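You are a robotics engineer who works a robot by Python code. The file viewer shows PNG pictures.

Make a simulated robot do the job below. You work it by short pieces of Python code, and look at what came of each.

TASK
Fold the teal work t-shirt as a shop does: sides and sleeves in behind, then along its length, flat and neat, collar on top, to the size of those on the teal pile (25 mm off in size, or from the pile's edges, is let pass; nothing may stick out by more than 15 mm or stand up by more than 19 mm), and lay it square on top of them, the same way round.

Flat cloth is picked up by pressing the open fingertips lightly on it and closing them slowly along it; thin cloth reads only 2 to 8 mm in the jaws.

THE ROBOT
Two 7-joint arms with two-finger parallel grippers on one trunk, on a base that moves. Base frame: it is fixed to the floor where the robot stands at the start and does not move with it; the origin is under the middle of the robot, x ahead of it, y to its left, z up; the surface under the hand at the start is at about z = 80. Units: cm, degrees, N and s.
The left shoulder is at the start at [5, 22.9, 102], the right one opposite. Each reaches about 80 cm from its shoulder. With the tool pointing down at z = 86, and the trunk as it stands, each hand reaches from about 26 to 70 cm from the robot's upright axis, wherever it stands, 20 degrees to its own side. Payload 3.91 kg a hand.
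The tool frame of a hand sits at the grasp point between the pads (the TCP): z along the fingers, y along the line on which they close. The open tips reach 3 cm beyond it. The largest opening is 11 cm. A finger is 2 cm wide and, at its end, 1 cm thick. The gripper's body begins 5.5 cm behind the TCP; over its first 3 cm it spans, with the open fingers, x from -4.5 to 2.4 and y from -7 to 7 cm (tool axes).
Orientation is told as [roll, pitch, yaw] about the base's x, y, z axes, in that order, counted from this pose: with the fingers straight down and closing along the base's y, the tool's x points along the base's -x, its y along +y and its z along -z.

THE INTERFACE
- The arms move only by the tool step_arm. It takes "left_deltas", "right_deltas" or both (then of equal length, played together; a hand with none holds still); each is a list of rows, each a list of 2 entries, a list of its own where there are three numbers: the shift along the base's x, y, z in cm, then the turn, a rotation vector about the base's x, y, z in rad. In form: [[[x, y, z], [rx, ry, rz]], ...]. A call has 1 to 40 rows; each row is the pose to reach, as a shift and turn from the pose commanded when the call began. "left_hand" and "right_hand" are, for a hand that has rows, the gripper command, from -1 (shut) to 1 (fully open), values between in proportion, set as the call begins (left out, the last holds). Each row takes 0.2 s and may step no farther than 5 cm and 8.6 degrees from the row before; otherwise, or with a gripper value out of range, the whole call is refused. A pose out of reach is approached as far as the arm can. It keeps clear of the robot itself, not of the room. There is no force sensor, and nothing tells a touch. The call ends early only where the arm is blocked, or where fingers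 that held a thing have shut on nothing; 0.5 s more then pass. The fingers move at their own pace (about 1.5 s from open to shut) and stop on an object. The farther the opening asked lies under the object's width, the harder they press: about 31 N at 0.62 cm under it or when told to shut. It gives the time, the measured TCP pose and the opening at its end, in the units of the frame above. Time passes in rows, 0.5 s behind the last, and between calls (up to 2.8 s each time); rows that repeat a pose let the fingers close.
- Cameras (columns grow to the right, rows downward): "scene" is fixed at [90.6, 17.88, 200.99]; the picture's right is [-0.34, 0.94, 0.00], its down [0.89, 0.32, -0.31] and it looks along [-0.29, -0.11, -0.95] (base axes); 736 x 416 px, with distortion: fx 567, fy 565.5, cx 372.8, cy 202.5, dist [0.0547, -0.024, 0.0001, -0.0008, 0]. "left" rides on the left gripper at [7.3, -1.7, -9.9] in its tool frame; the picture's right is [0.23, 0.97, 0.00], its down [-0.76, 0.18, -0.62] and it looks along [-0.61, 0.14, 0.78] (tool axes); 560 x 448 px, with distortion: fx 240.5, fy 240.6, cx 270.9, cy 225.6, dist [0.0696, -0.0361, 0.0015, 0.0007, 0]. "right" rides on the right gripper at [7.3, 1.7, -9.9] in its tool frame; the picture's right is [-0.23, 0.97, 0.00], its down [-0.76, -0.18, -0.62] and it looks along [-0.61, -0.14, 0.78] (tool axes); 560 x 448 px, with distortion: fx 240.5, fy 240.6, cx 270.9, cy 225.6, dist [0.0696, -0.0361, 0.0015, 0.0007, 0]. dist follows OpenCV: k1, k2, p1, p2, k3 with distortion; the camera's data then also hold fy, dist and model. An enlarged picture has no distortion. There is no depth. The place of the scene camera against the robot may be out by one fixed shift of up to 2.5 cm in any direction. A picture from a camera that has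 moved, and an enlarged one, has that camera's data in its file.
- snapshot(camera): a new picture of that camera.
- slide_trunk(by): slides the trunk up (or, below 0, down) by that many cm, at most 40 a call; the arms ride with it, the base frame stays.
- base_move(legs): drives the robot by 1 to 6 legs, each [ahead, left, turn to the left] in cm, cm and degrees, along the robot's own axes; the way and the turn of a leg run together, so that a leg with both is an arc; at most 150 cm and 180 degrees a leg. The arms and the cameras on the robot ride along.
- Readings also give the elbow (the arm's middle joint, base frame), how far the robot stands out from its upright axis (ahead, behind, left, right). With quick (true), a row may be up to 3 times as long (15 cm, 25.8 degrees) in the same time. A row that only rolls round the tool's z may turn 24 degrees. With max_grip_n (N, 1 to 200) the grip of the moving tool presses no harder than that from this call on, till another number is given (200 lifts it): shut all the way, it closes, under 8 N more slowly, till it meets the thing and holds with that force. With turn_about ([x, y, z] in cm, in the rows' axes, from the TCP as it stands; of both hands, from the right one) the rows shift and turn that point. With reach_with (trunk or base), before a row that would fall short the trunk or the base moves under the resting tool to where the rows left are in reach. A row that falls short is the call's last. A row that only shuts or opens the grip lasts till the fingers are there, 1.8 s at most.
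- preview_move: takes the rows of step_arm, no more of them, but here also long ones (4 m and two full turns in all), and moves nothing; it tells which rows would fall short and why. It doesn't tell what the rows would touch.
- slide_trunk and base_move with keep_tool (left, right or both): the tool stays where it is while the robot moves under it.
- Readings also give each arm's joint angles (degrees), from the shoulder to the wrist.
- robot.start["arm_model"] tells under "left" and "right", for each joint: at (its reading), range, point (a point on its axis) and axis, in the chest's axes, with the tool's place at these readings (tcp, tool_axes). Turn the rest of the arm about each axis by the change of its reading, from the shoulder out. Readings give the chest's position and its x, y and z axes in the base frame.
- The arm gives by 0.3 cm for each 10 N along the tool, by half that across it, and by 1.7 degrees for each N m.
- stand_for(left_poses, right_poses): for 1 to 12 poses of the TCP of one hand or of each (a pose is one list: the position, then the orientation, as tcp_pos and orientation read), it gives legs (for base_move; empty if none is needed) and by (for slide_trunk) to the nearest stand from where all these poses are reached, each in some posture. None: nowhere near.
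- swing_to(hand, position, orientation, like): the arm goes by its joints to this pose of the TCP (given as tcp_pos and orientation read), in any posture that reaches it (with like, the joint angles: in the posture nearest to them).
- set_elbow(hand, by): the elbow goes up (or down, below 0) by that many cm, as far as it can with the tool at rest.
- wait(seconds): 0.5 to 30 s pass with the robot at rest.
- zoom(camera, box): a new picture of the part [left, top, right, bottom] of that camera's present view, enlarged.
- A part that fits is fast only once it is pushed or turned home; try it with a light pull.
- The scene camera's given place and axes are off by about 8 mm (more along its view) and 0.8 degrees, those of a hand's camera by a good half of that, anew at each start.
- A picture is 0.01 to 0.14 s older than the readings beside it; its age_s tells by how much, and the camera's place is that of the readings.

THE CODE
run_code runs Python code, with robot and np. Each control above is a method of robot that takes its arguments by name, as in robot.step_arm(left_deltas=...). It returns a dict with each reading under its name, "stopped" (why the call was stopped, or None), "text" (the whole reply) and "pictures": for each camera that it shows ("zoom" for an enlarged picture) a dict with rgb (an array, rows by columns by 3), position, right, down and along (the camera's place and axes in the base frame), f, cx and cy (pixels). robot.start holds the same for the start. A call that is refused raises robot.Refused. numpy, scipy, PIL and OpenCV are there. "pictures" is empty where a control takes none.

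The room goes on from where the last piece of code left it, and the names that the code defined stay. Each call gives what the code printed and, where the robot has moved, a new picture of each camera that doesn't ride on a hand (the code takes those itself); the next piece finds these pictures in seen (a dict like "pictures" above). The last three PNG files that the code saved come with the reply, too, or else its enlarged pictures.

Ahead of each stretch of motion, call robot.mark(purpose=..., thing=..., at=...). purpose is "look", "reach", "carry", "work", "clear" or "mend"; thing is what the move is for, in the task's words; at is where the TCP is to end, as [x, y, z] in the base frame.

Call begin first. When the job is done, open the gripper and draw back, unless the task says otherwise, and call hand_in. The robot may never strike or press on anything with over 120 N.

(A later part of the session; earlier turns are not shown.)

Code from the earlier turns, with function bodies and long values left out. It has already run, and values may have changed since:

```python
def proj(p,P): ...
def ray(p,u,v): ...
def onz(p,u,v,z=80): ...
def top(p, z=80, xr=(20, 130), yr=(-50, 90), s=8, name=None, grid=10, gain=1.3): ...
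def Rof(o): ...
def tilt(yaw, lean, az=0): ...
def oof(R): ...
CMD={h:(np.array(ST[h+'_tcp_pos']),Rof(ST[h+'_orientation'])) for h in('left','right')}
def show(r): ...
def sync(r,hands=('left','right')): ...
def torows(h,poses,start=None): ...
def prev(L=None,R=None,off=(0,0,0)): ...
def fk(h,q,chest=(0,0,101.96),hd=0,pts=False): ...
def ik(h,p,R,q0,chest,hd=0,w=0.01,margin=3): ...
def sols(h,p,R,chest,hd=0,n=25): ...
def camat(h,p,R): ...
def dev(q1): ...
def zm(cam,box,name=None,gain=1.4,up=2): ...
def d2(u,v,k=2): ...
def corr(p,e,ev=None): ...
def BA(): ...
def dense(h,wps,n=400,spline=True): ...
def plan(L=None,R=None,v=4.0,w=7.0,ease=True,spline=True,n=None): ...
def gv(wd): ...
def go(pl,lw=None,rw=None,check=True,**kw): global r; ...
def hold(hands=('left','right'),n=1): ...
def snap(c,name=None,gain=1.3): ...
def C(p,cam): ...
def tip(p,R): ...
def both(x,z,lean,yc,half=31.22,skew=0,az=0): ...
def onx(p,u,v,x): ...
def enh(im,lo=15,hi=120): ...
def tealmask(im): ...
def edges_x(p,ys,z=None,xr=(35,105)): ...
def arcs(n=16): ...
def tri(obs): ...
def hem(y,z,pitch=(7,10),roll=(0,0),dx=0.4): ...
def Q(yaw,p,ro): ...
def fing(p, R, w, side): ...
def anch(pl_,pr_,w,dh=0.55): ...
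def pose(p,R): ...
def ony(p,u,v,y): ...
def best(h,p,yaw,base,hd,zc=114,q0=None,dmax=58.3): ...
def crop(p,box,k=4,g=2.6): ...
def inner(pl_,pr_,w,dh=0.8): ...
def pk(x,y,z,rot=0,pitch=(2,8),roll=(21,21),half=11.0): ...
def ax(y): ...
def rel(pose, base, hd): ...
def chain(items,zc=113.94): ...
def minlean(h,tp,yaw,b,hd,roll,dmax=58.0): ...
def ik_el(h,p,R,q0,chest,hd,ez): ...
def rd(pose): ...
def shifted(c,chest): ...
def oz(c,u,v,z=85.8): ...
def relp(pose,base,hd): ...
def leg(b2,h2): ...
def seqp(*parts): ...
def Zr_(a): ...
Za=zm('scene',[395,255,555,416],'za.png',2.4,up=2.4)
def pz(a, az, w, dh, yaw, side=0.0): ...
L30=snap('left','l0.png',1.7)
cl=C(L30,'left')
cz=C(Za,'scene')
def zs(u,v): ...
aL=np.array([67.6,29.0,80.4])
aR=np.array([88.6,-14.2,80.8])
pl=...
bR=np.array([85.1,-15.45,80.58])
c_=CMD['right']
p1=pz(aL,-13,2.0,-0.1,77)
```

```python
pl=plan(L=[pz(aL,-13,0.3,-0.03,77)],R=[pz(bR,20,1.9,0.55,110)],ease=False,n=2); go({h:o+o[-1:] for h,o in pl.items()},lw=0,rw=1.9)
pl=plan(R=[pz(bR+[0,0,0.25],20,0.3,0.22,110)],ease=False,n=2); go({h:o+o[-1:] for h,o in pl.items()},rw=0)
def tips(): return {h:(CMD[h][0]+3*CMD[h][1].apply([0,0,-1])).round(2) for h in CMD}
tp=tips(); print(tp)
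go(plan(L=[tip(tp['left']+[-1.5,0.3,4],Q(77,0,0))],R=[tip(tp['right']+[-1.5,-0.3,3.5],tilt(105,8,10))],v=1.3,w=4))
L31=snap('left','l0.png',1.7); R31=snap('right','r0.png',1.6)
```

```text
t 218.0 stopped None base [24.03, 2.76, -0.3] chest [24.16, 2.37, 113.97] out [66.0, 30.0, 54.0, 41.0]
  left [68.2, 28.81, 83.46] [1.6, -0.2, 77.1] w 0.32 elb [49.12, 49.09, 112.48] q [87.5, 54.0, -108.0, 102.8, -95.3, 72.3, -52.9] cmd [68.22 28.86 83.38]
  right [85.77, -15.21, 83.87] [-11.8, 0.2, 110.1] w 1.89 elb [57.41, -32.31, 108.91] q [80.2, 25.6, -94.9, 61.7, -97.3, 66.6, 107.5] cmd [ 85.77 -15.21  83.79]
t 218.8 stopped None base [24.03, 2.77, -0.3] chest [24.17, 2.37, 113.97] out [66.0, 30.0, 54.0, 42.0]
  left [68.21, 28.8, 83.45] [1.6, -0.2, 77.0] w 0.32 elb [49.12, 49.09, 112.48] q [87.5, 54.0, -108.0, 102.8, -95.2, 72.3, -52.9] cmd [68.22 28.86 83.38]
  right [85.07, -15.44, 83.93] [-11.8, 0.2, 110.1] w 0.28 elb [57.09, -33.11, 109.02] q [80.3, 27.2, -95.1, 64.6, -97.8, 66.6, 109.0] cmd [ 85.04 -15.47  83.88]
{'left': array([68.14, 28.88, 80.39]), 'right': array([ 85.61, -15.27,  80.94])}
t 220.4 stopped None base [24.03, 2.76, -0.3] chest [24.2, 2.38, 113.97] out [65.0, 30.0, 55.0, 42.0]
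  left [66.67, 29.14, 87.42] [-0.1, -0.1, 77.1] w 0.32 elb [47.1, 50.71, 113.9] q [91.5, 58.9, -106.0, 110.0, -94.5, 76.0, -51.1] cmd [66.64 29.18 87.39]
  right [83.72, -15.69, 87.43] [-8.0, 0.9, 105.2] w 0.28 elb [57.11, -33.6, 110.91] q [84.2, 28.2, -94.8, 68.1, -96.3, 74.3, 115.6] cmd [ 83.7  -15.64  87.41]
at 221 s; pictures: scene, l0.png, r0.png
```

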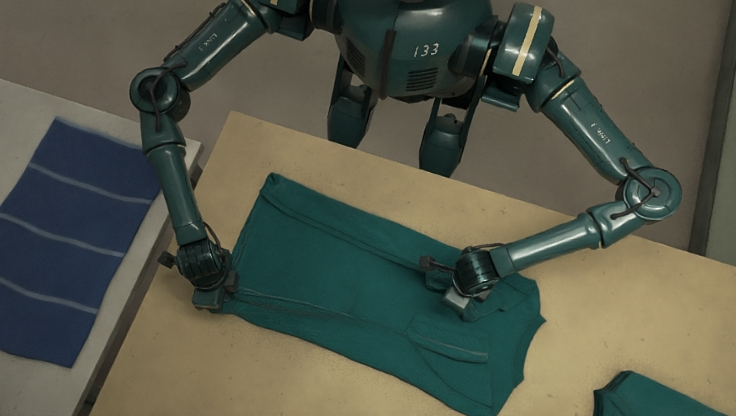

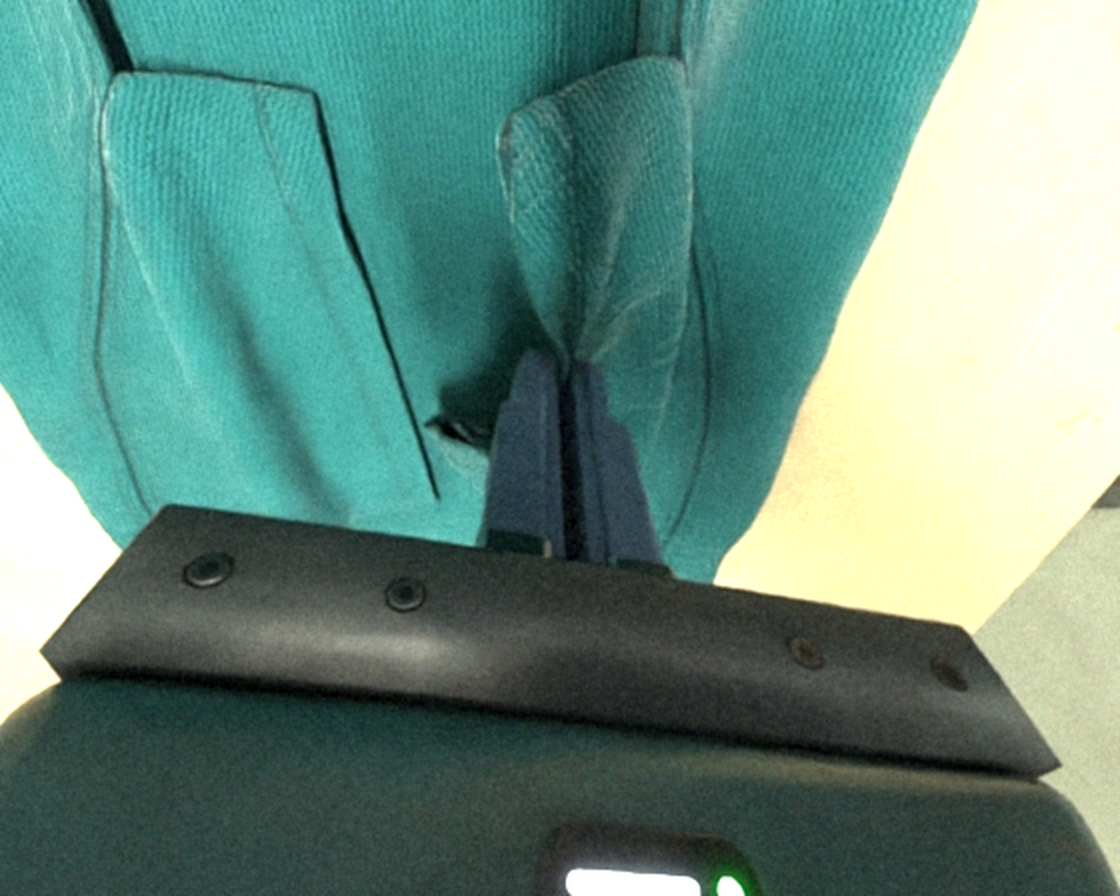

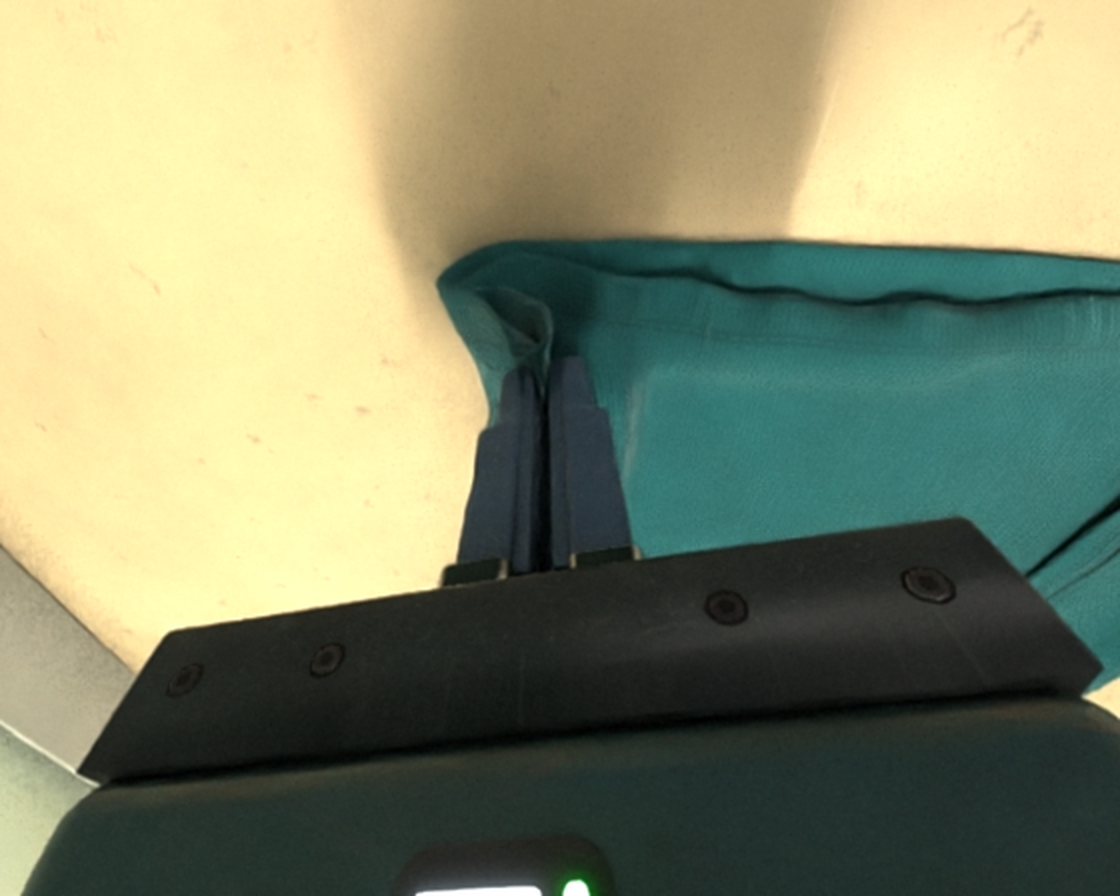

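```python
W=[tip([63,28.6,91],tilt(82,4,180)),tip([57,27.6,92.5],tilt(88,8,180)),tip([51.5,26.8,87],tilt(92,10,180)),tip([49.3,26.5,81.6],tilt(95,8,180))]
robot.mark(purpose='mend',thing='near sleeve of the teal work t-shirt',at=[float(v) for v in W[-1][0].round(1)])
go(plan(L=W,v=2.4,w=6))
S32=snap('scene',None); L32=snap('left','l0.png',1.6)
Zs=zm('scene',[190,150,560,416],None); top(C(Zs,'scene'),80.9,(38,96),(-26,54),18,'t.png',grid=5,gain=2.2);
```

```text
t 224.3 stopped None base [24.03, 2.76, -0.3] chest [24.19, 2.37, 113.71] out [65.0, 30.0, 57.0, 43.0]
  left [49.74, 26.46, 84.54] [8.1, -0.6, 94.8] w 0.32 elb [42.49, 53.32, 112.59] q [88.6, 68.4, -114.8, 138.5, -102.5, 75.8, -13.7] cmd [49.72 26.5  84.57]
  right [83.73, -15.69, 87.42] [-8.0, 0.9, 105.3] w 0.28 elb [57.1, -33.61, 110.8] q [84.4, 28.3, -94.7, 68.2, -96.2, 74.5, 115.6] cmd [ 83.7  -15.64  87.41]
at 224 s; pictures: scene, l0.png, t.png
```

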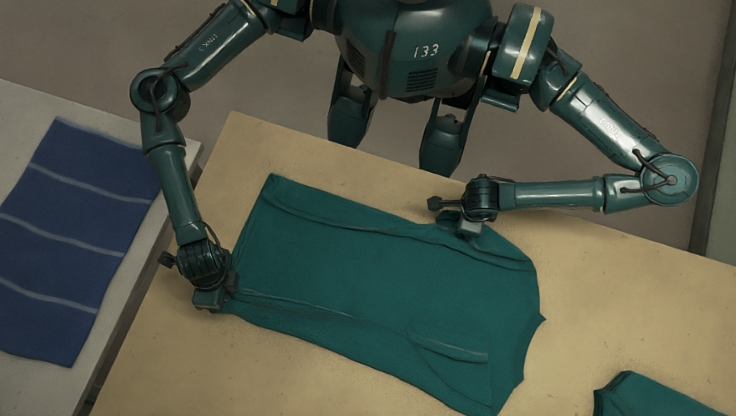

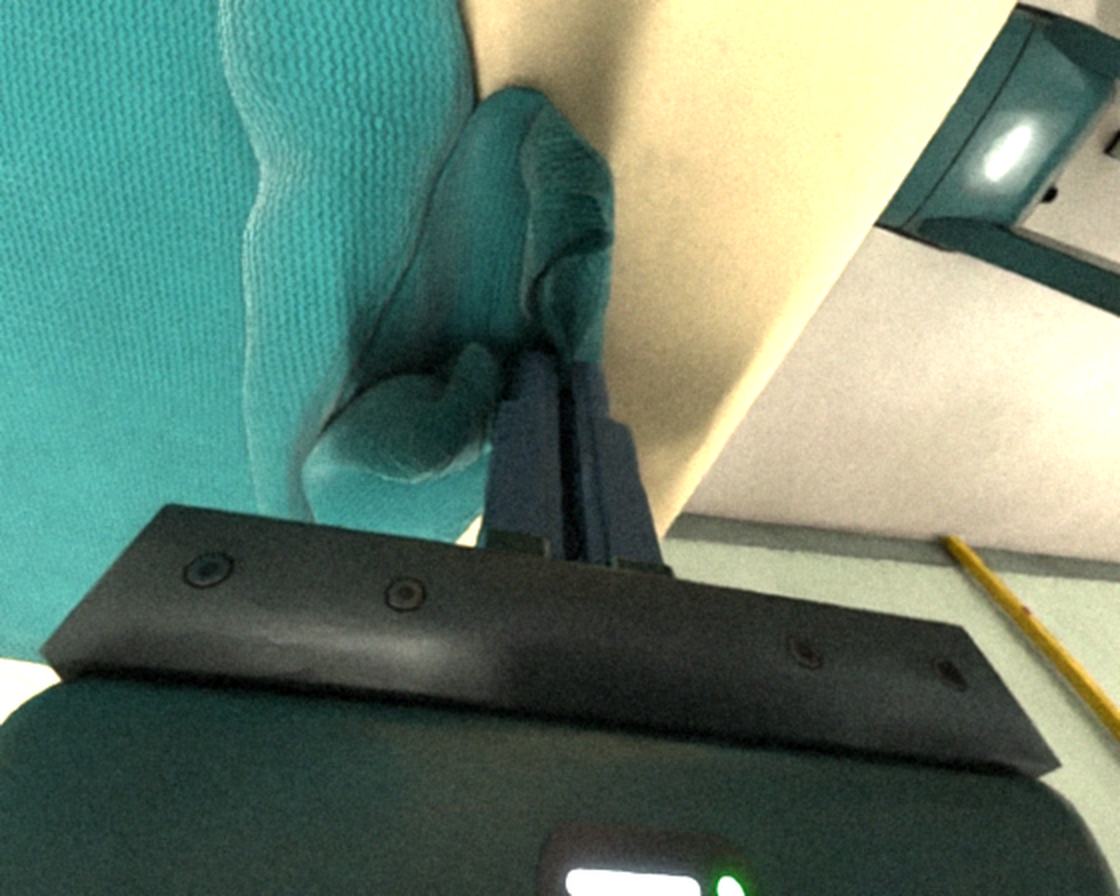

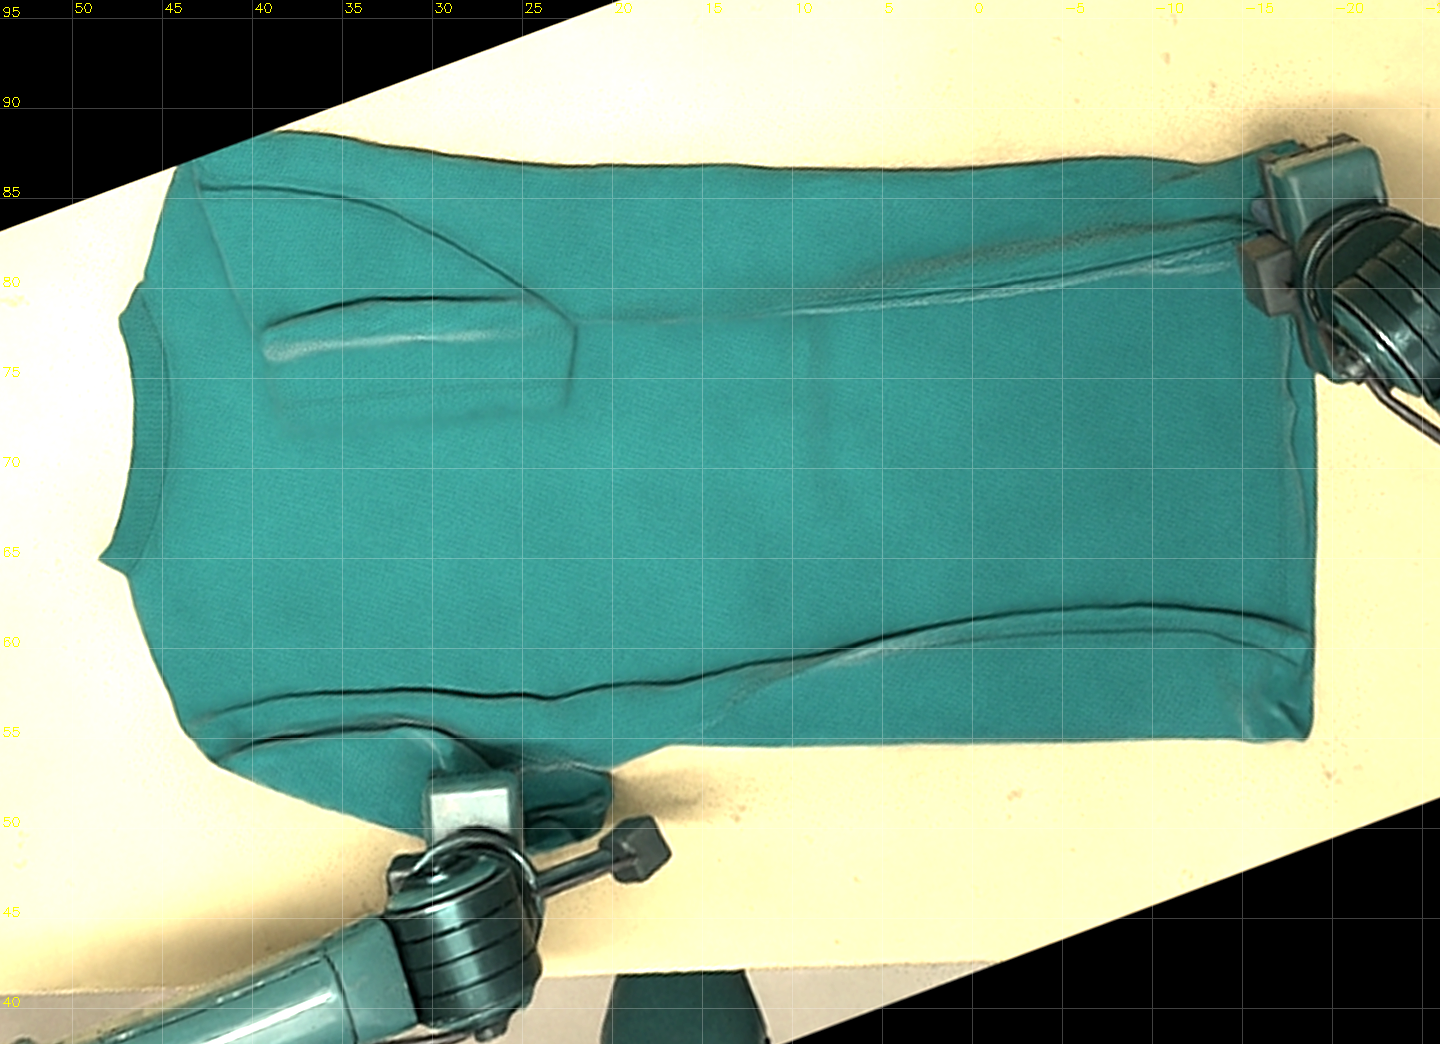

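```python
Zb=zm('left',[130,130,330,290],'zb.png',2.4); Za=zm('scene',[430,200,530,275],'za.png',2.6)
```

```text
at 224 s; pictures: zb.png, za.png
```

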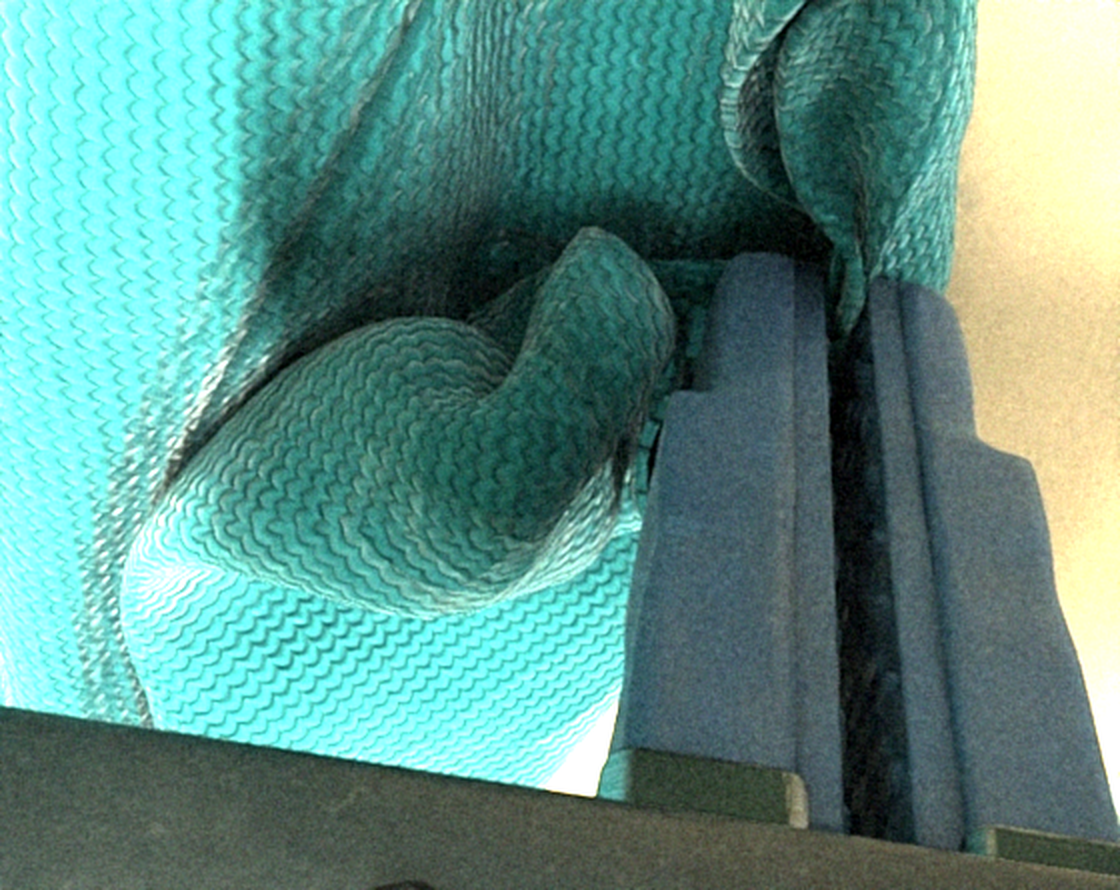

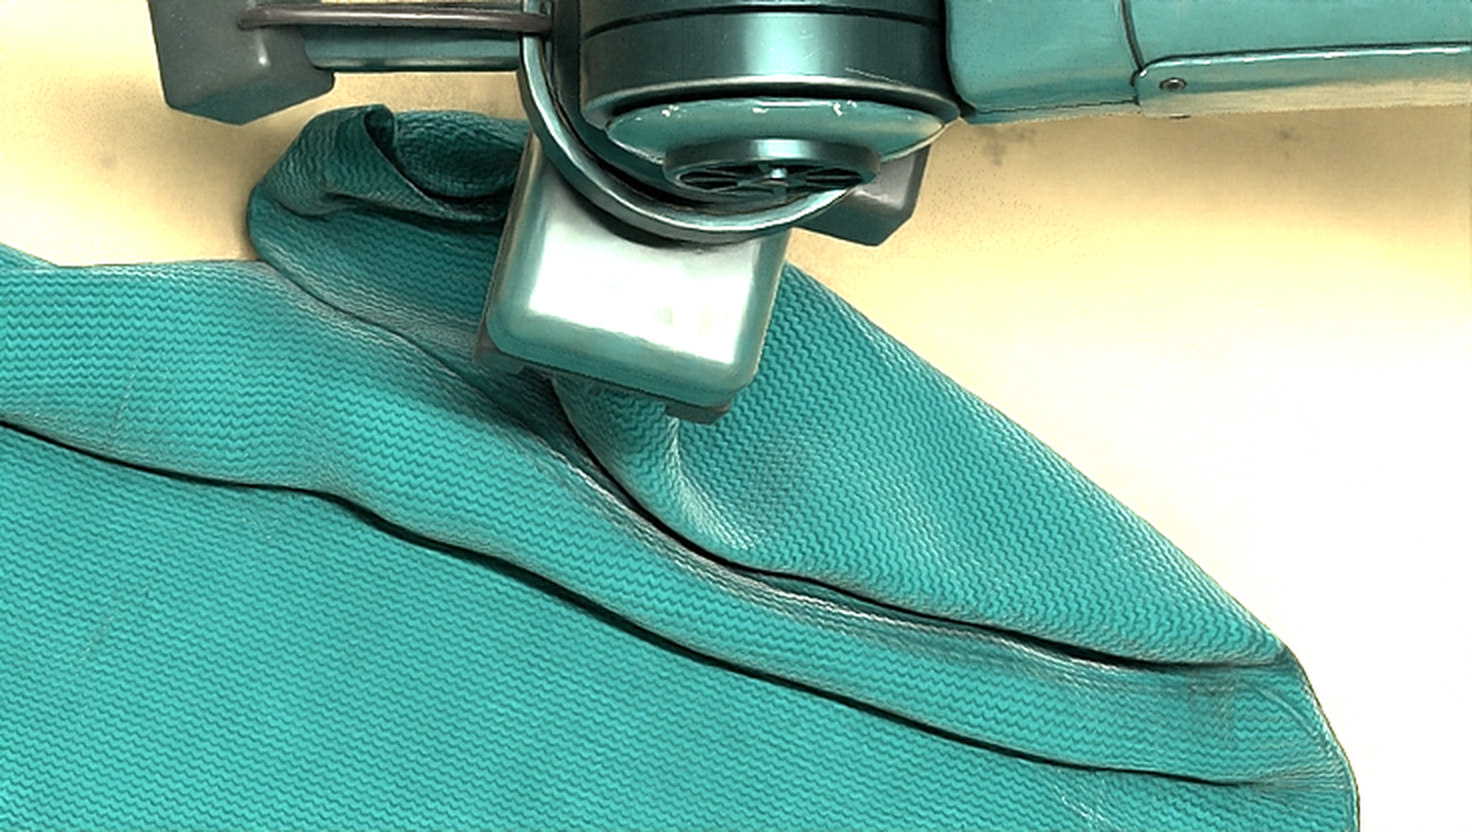

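```python
W=[tip([48,28.5,87.5],tilt(100,16,180)),tip([45.3,31,91.3],tilt(108,24,180))]
W2=[tip([46.3,29,88],tilt(112,22,180)),tip([48.2,25.5,84],tilt(118,17,180)),tip([49.3,23.3,81.6],tilt(120,14,180))]
robot.mark(purpose='mend',thing='near sleeve of the teal work t-shirt',at=[float(v) for v in W2[-1][0].round(1)])
go(seqp(dict(L=W,v=2.2,w=6),dict(L=W2,v=1.8,w=5)))
S33=snap('scene',None); L33=snap('left','l0.png',1.6); Za=zm('scene',[420,195,540,285],'za.png',2.6)
```

```text
t 228.4 stopped None base [24.03, 2.76, -0.3] chest [24.18, 2.37, 113.75] out [65.0, 30.0, 55.0, 43.0]
  left [50.04, 23.23, 84.45] [12.1, -7.0, 119.2] w 0.32 elb [47.0, 50.79, 112.2] q [87.3, 58.9, -112.7, 133.8, -94.9, 76.7, 14.6] cmd [50.03 23.3  84.51]
  right [83.72, -15.69, 87.42] [-8.0, 0.9, 105.3] w 0.28 elb [57.1, -33.61, 110.8] q [84.4, 28.3, -94.7, 68.2, -96.2, 74.4, 115.6] cmd [ 83.7  -15.64  87.41]
at 228 s; pictures: scene, l0.png, za.png
```

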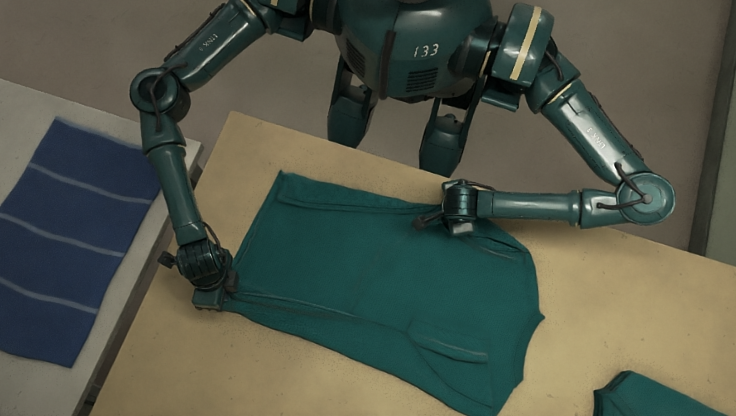

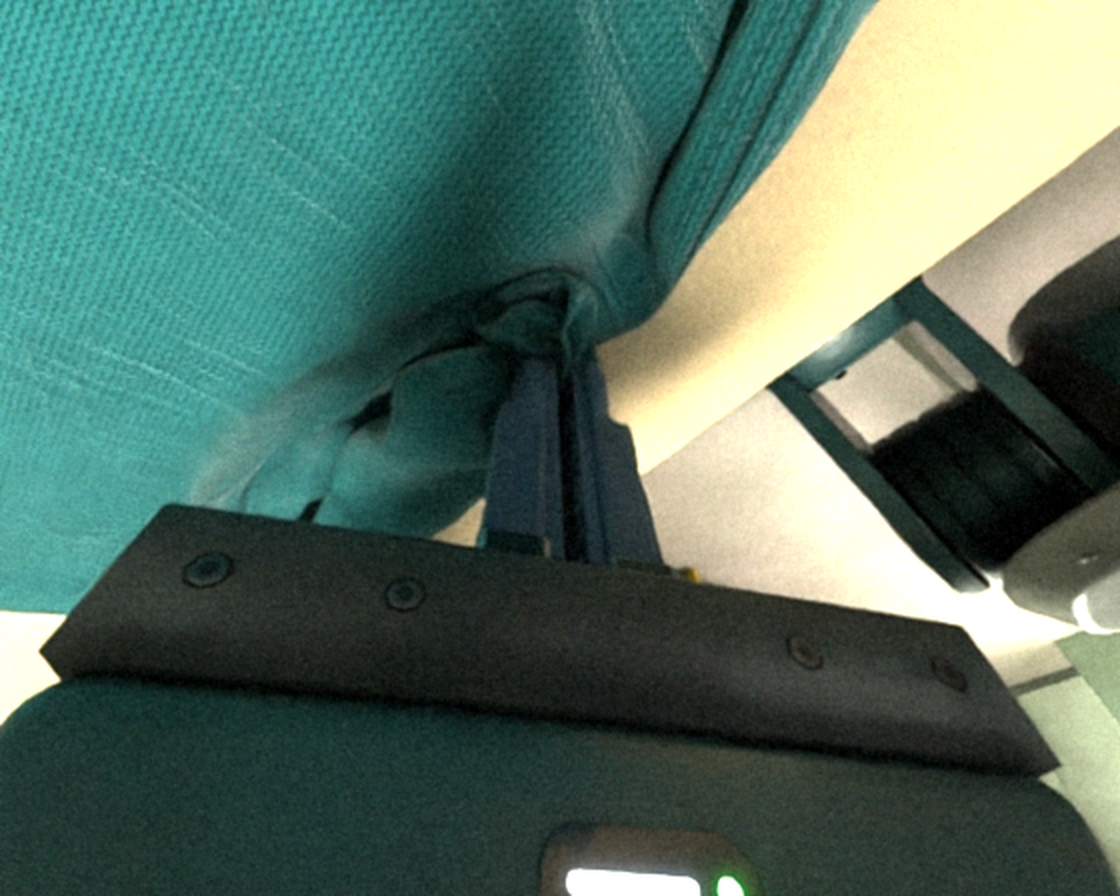

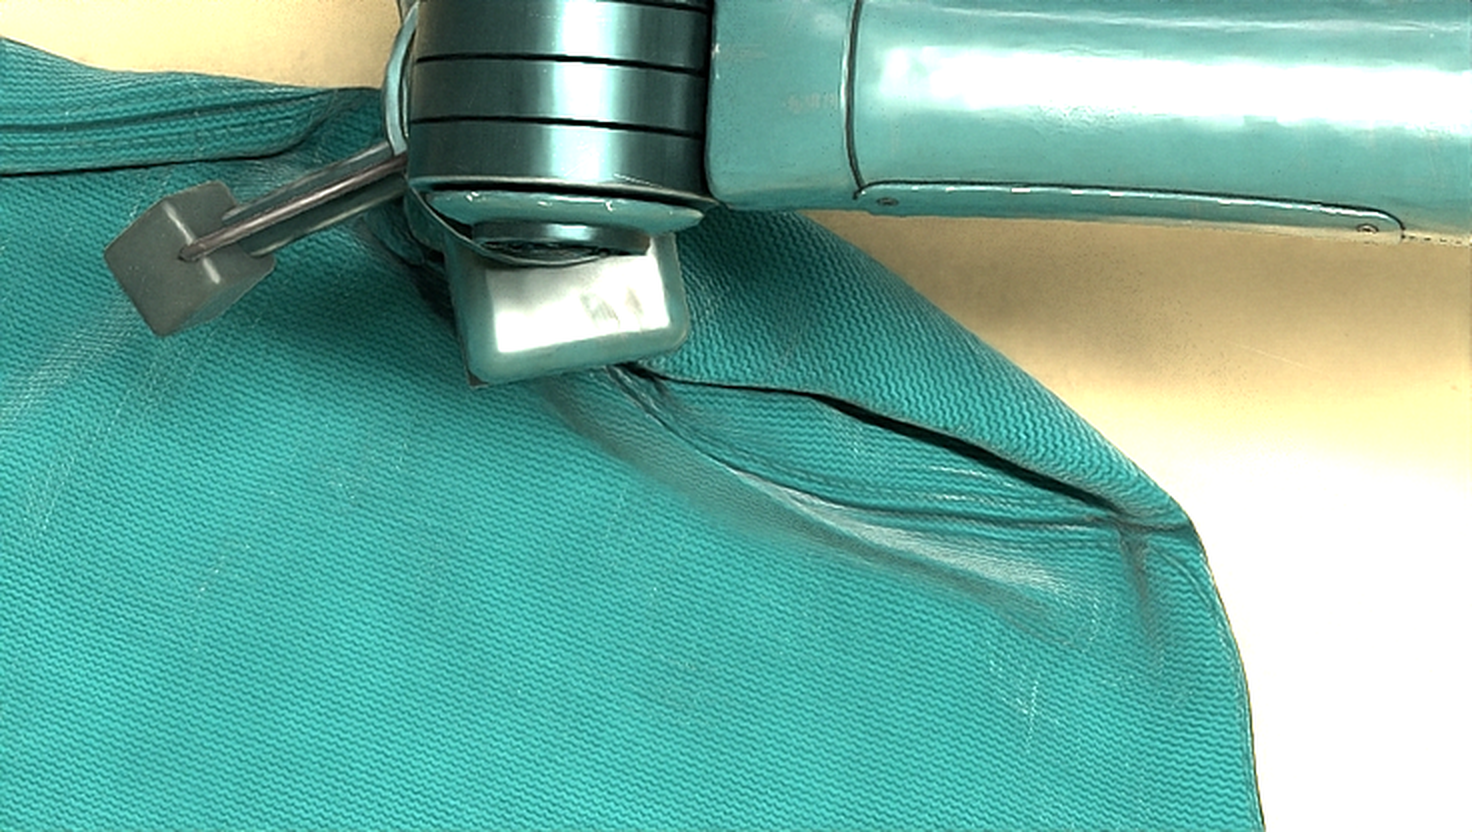

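```python
tp=tips()['left']; Rc=CMD['left'][1]
aL=np.array([75.2,37.5,80.4])
robot.mark(purpose='mend',thing='far sleeve of the teal work t-shirt',at=[float(v) for v in pz(aL,184,3.5,-0.1,94)[0].round(1)])
go(seqp(dict(L=[tip(tp+[-0.5,-0.3,0.3],Rc)],ease=False,n=3),dict(L=[tip(tp+[0,0,6],Rc),tip([60,30,90],tilt(106,5,180)),pz(aL+[0,0,4.5],184,3.5,-0.1,94)],v=3,w=7)),lw=3.5)
S34=snap('scene',None); L34=snap('left','l0.png',1.6); Za=zm('scene',[410,185,550,285],'za.png',2.6)
top(C(L34,'left'),80.8,(62,90),(26,52),34,'t.png',grid=2,gain=2.0);
```

```text
t 232.2 stopped None base [24.03, 2.76, -0.3] chest [24.19, 2.38, 113.75] out [65.0, 30.0, 55.0, 42.0]
  left [72.93, 37.31, 87.87] [-1.4, -0.1, 93.8] w 3.5 elb [46.69, 50.99, 114.21] q [93.4, 59.7, -107.1, 91.7, -89.6, 74.7, -54.0] cmd [72.99 37.35 87.85]
  right [83.72, -15.67, 87.39] [-8.0, 0.9, 105.3] w 0.28 elb [57.1, -33.61, 110.8] q [84.3, 28.2, -94.8, 68.2, -96.2, 74.4, 115.6] cmd [ 83.7  -15.64  87.41]
at 232 s; pictures: scene, l0.png, za.png, t.png
```

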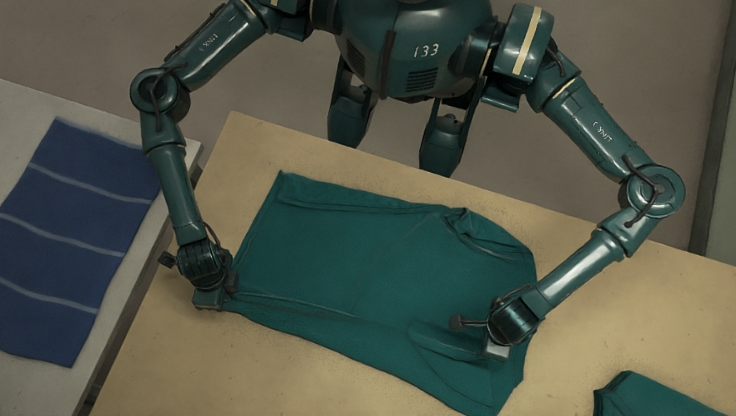

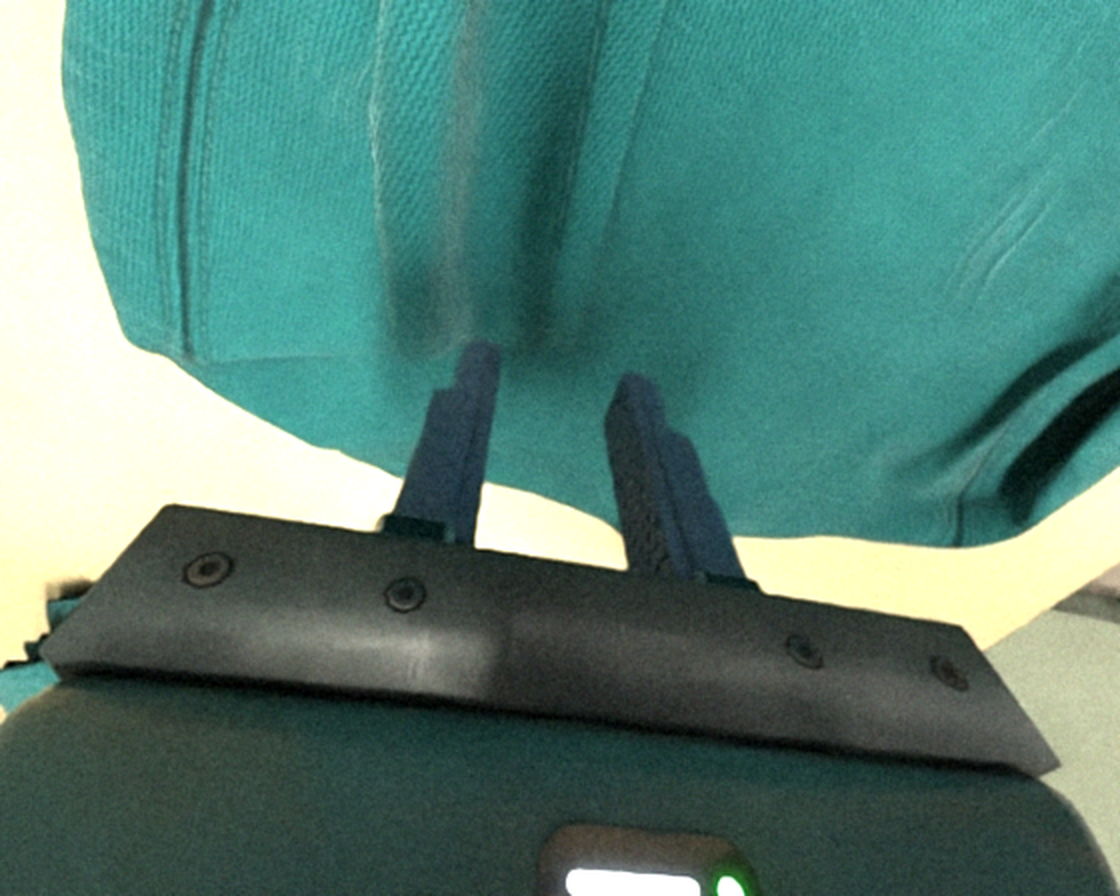

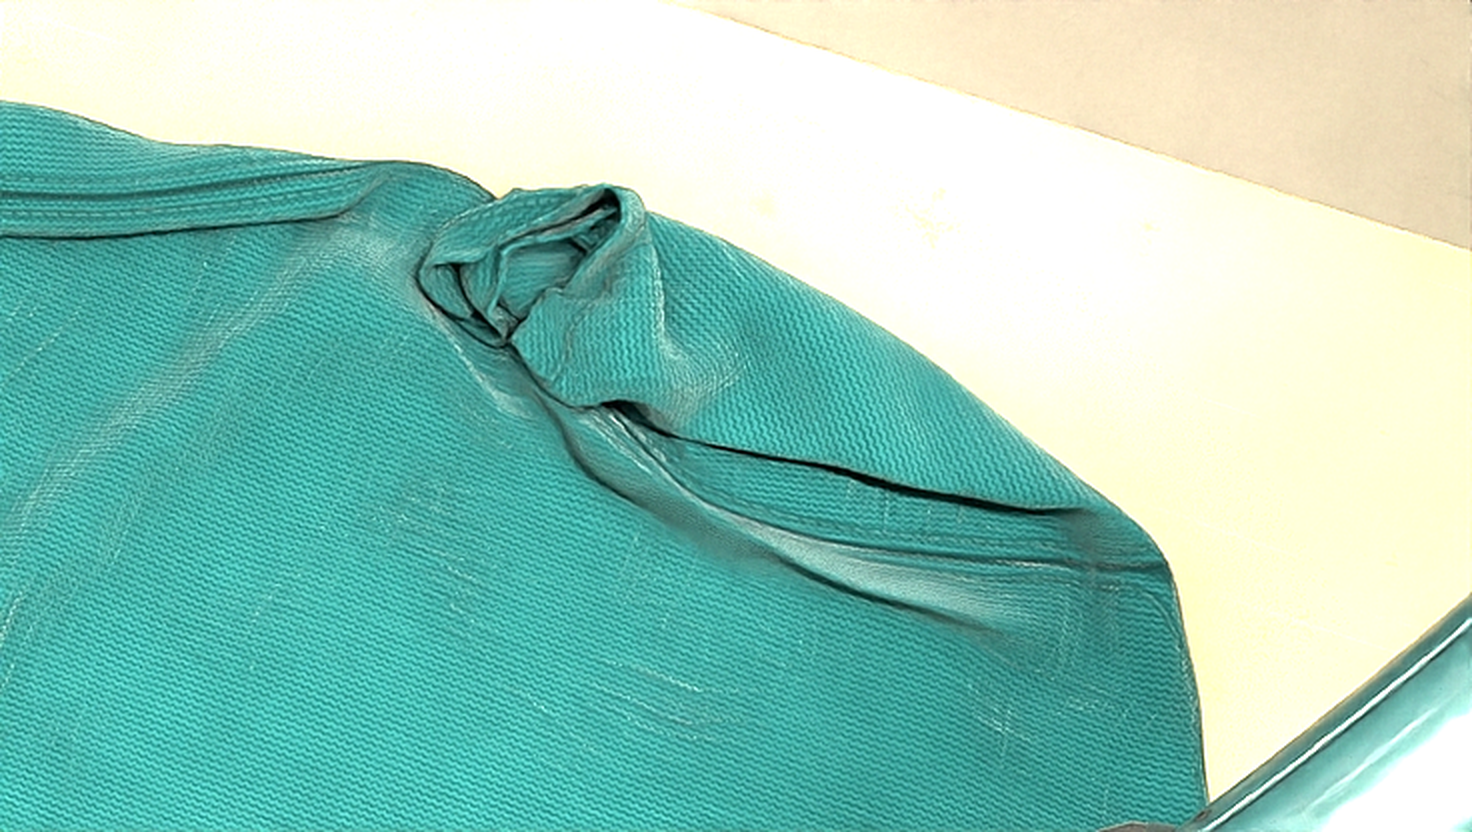

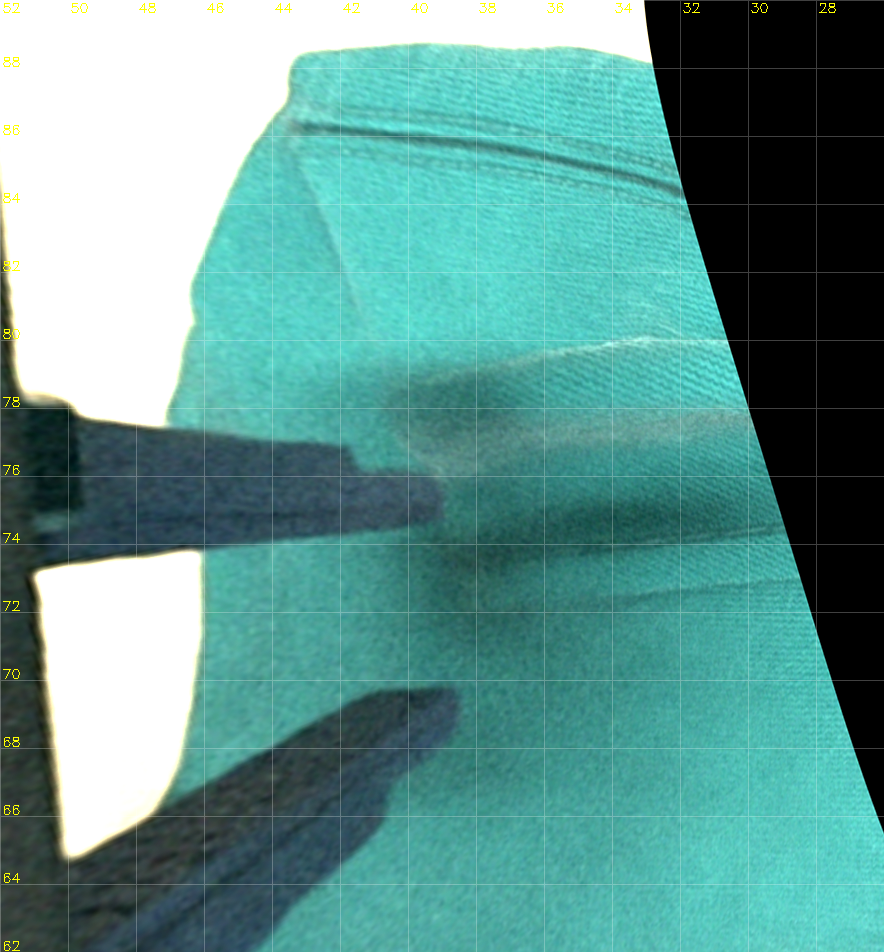

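```python
aL=np.array([75.0,37.4,80.4])
go(plan(L=[pz(aL+[0,0,1.5],184,3.5,-0.1,94),pz(aL,184,3.5,-0.1,94)],v=1.1,w=5))
Zb=zm('left',[215,110,345,240],'zb.png',2.6)
```

```text
t 233.9 stopped None base [24.03, 2.76, -0.3] chest [24.18, 2.37, 113.76] out [65.0, 30.0, 55.0, 43.0]
  left [72.77, 37.21, 83.38] [-1.4, -0.1, 94.0] w 3.5 elb [47.39, 50.49, 112.61] q [88.1, 58.2, -108.1, 89.7, -92.0, 69.1, -53.5] cmd [72.79 37.25 83.35]
  right [83.72, -15.69, 87.42] [-8.0, 0.9, 105.3] w 0.28 elb [57.1, -33.61, 110.8] q [84.3, 28.3, -94.7, 68.2, -96.2, 74.4, 115.6] cmd [ 83.7  -15.64  87.41]
at 234 s; pictures: scene, zb.png
```

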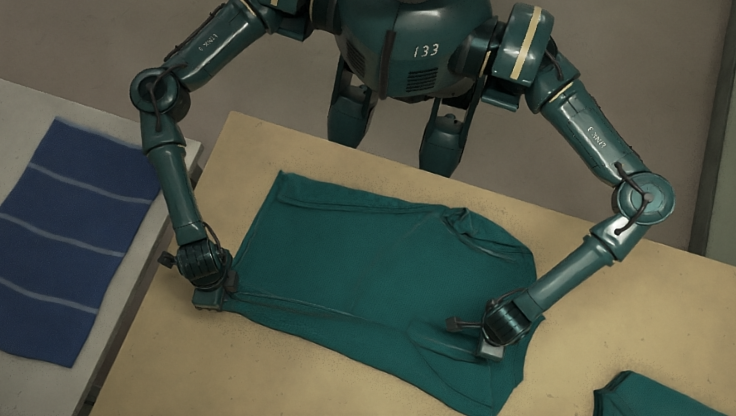

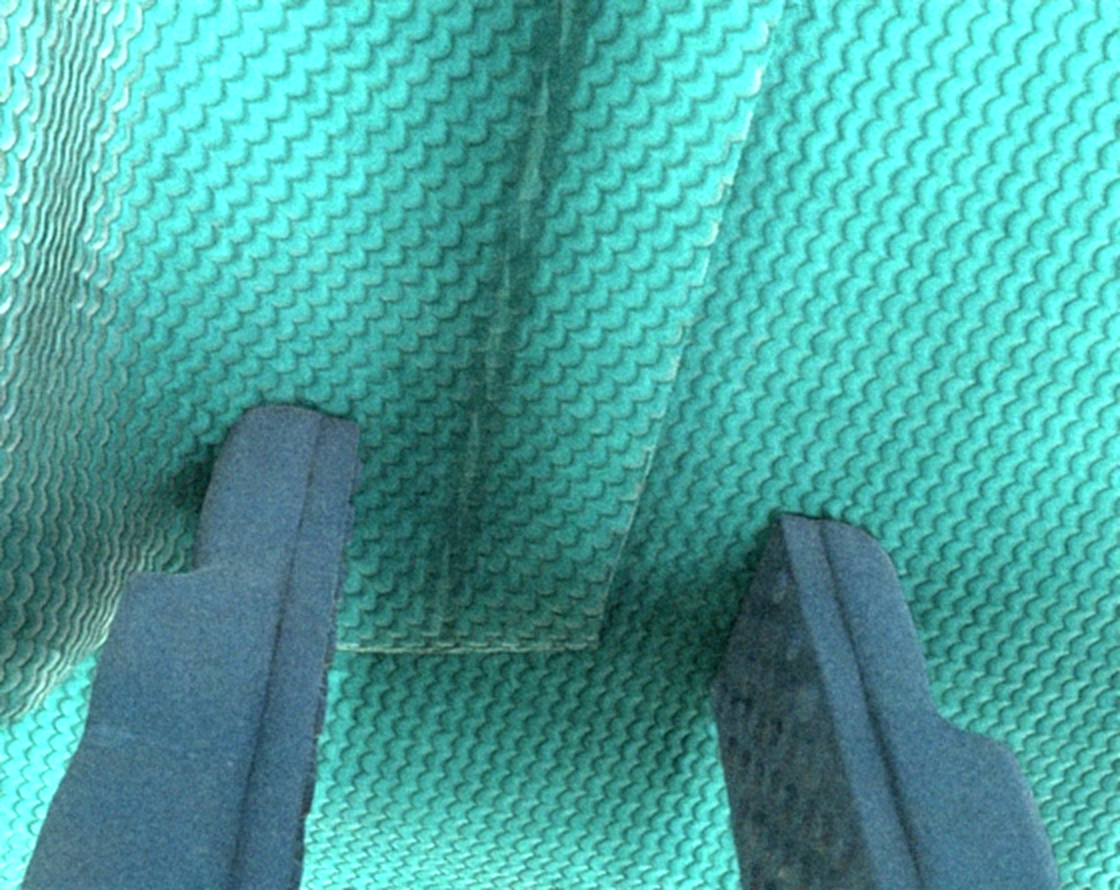

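```python
aL[2]=80.36
for w_,dh in((1.9,-0.08),(0.3,-0.03)):
    pl=plan(L=[pz(aL,184,w_,dh,94)],ease=False,n=2); go({h:o+o[-1:] for h,o in pl.items()},lw=w_ if w_>1 else 0)
tp=tips(); print(tp)
go(plan(L=[tip(tp['left']+[-2,-0.8,3.5],Q(98,0,0))],v=1.3,w=4))
L35=snap('left','l0.png',1.7); Zb=zm('left',[205,90,355,240],'zb.png',2.4)
```

```text
t 235.0 stopped None base [24.03, 2.76, -0.3] chest [24.18, 2.37, 113.76] out [65.0, 30.0, 54.0, 43.0]
  left [73.55, 37.24, 83.37] [-1.5, -0.1, 93.9] w 1.85 elb [47.9, 50.1, 112.51] q [87.8, 57.0, -107.8, 87.7, -91.5, 69.2, -54.5] cmd [73.57 37.3  83.32]
  right [83.72, -15.69, 87.42] [-8.0, 0.9, 105.3] w 0.28 elb [57.1, -33.61, 110.8] q [84.3, 28.3, -94.7, 68.2, -96.2, 74.4, 115.6] cmd [ 83.7  -15.64  87.41]
t 235.8 stopped None base [24.03, 2.76, -0.3] chest [24.16, 2.35, 113.79] out [65.0, 30.0, 54.0, 43.0]
  left [74.35, 37.34, 83.44] [-1.5, -0.1, 94.0] w 0.28 elb [48.4, 49.71, 112.4] q [87.6, 55.8, -107.4, 85.4, -90.8, 69.4, -55.6] cmd [74.37 37.36 83.34]
  right [83.71, -15.7, 87.43] [-8.0, 0.9, 105.3] w 0.28 elb [57.1, -33.61, 110.8] q [84.3, 28.3, -94.8, 68.2, -96.2, 74.4, 115.6] cmd [ 83.7  -15.64  87.41]
{'left': array([74.45, 37.36, 80.34]), 'right': array([ 84.11, -15.57,  84.44])}
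t 237.3 stopped None base [24.03, 2.76, -0.3] chest [24.18, 2.36, 113.78] out [65.0, 30.0, 55.0, 43.0]
  left [72.47, 36.55, 86.84] [-0.1, 0.2, 97.7] w 0.28 elb [47.12, 50.68, 113.62] q [91.2, 59.0, -106.0, 91.9, -89.7, 74.8, -49.3] cmd [72.45 36.56 86.84]
  right [83.72, -15.69, 87.42] [-8.0, 0.9, 105.3] w 0.28 elb [57.1, -33.61, 110.8] q [84.3, 28.3, -94.7, 68.2, -96.2, 74.4, 115.6] cmd [ 83.7  -15.64  87.41]
at 237 s; pictures: scene, l0.png, zb.png
```

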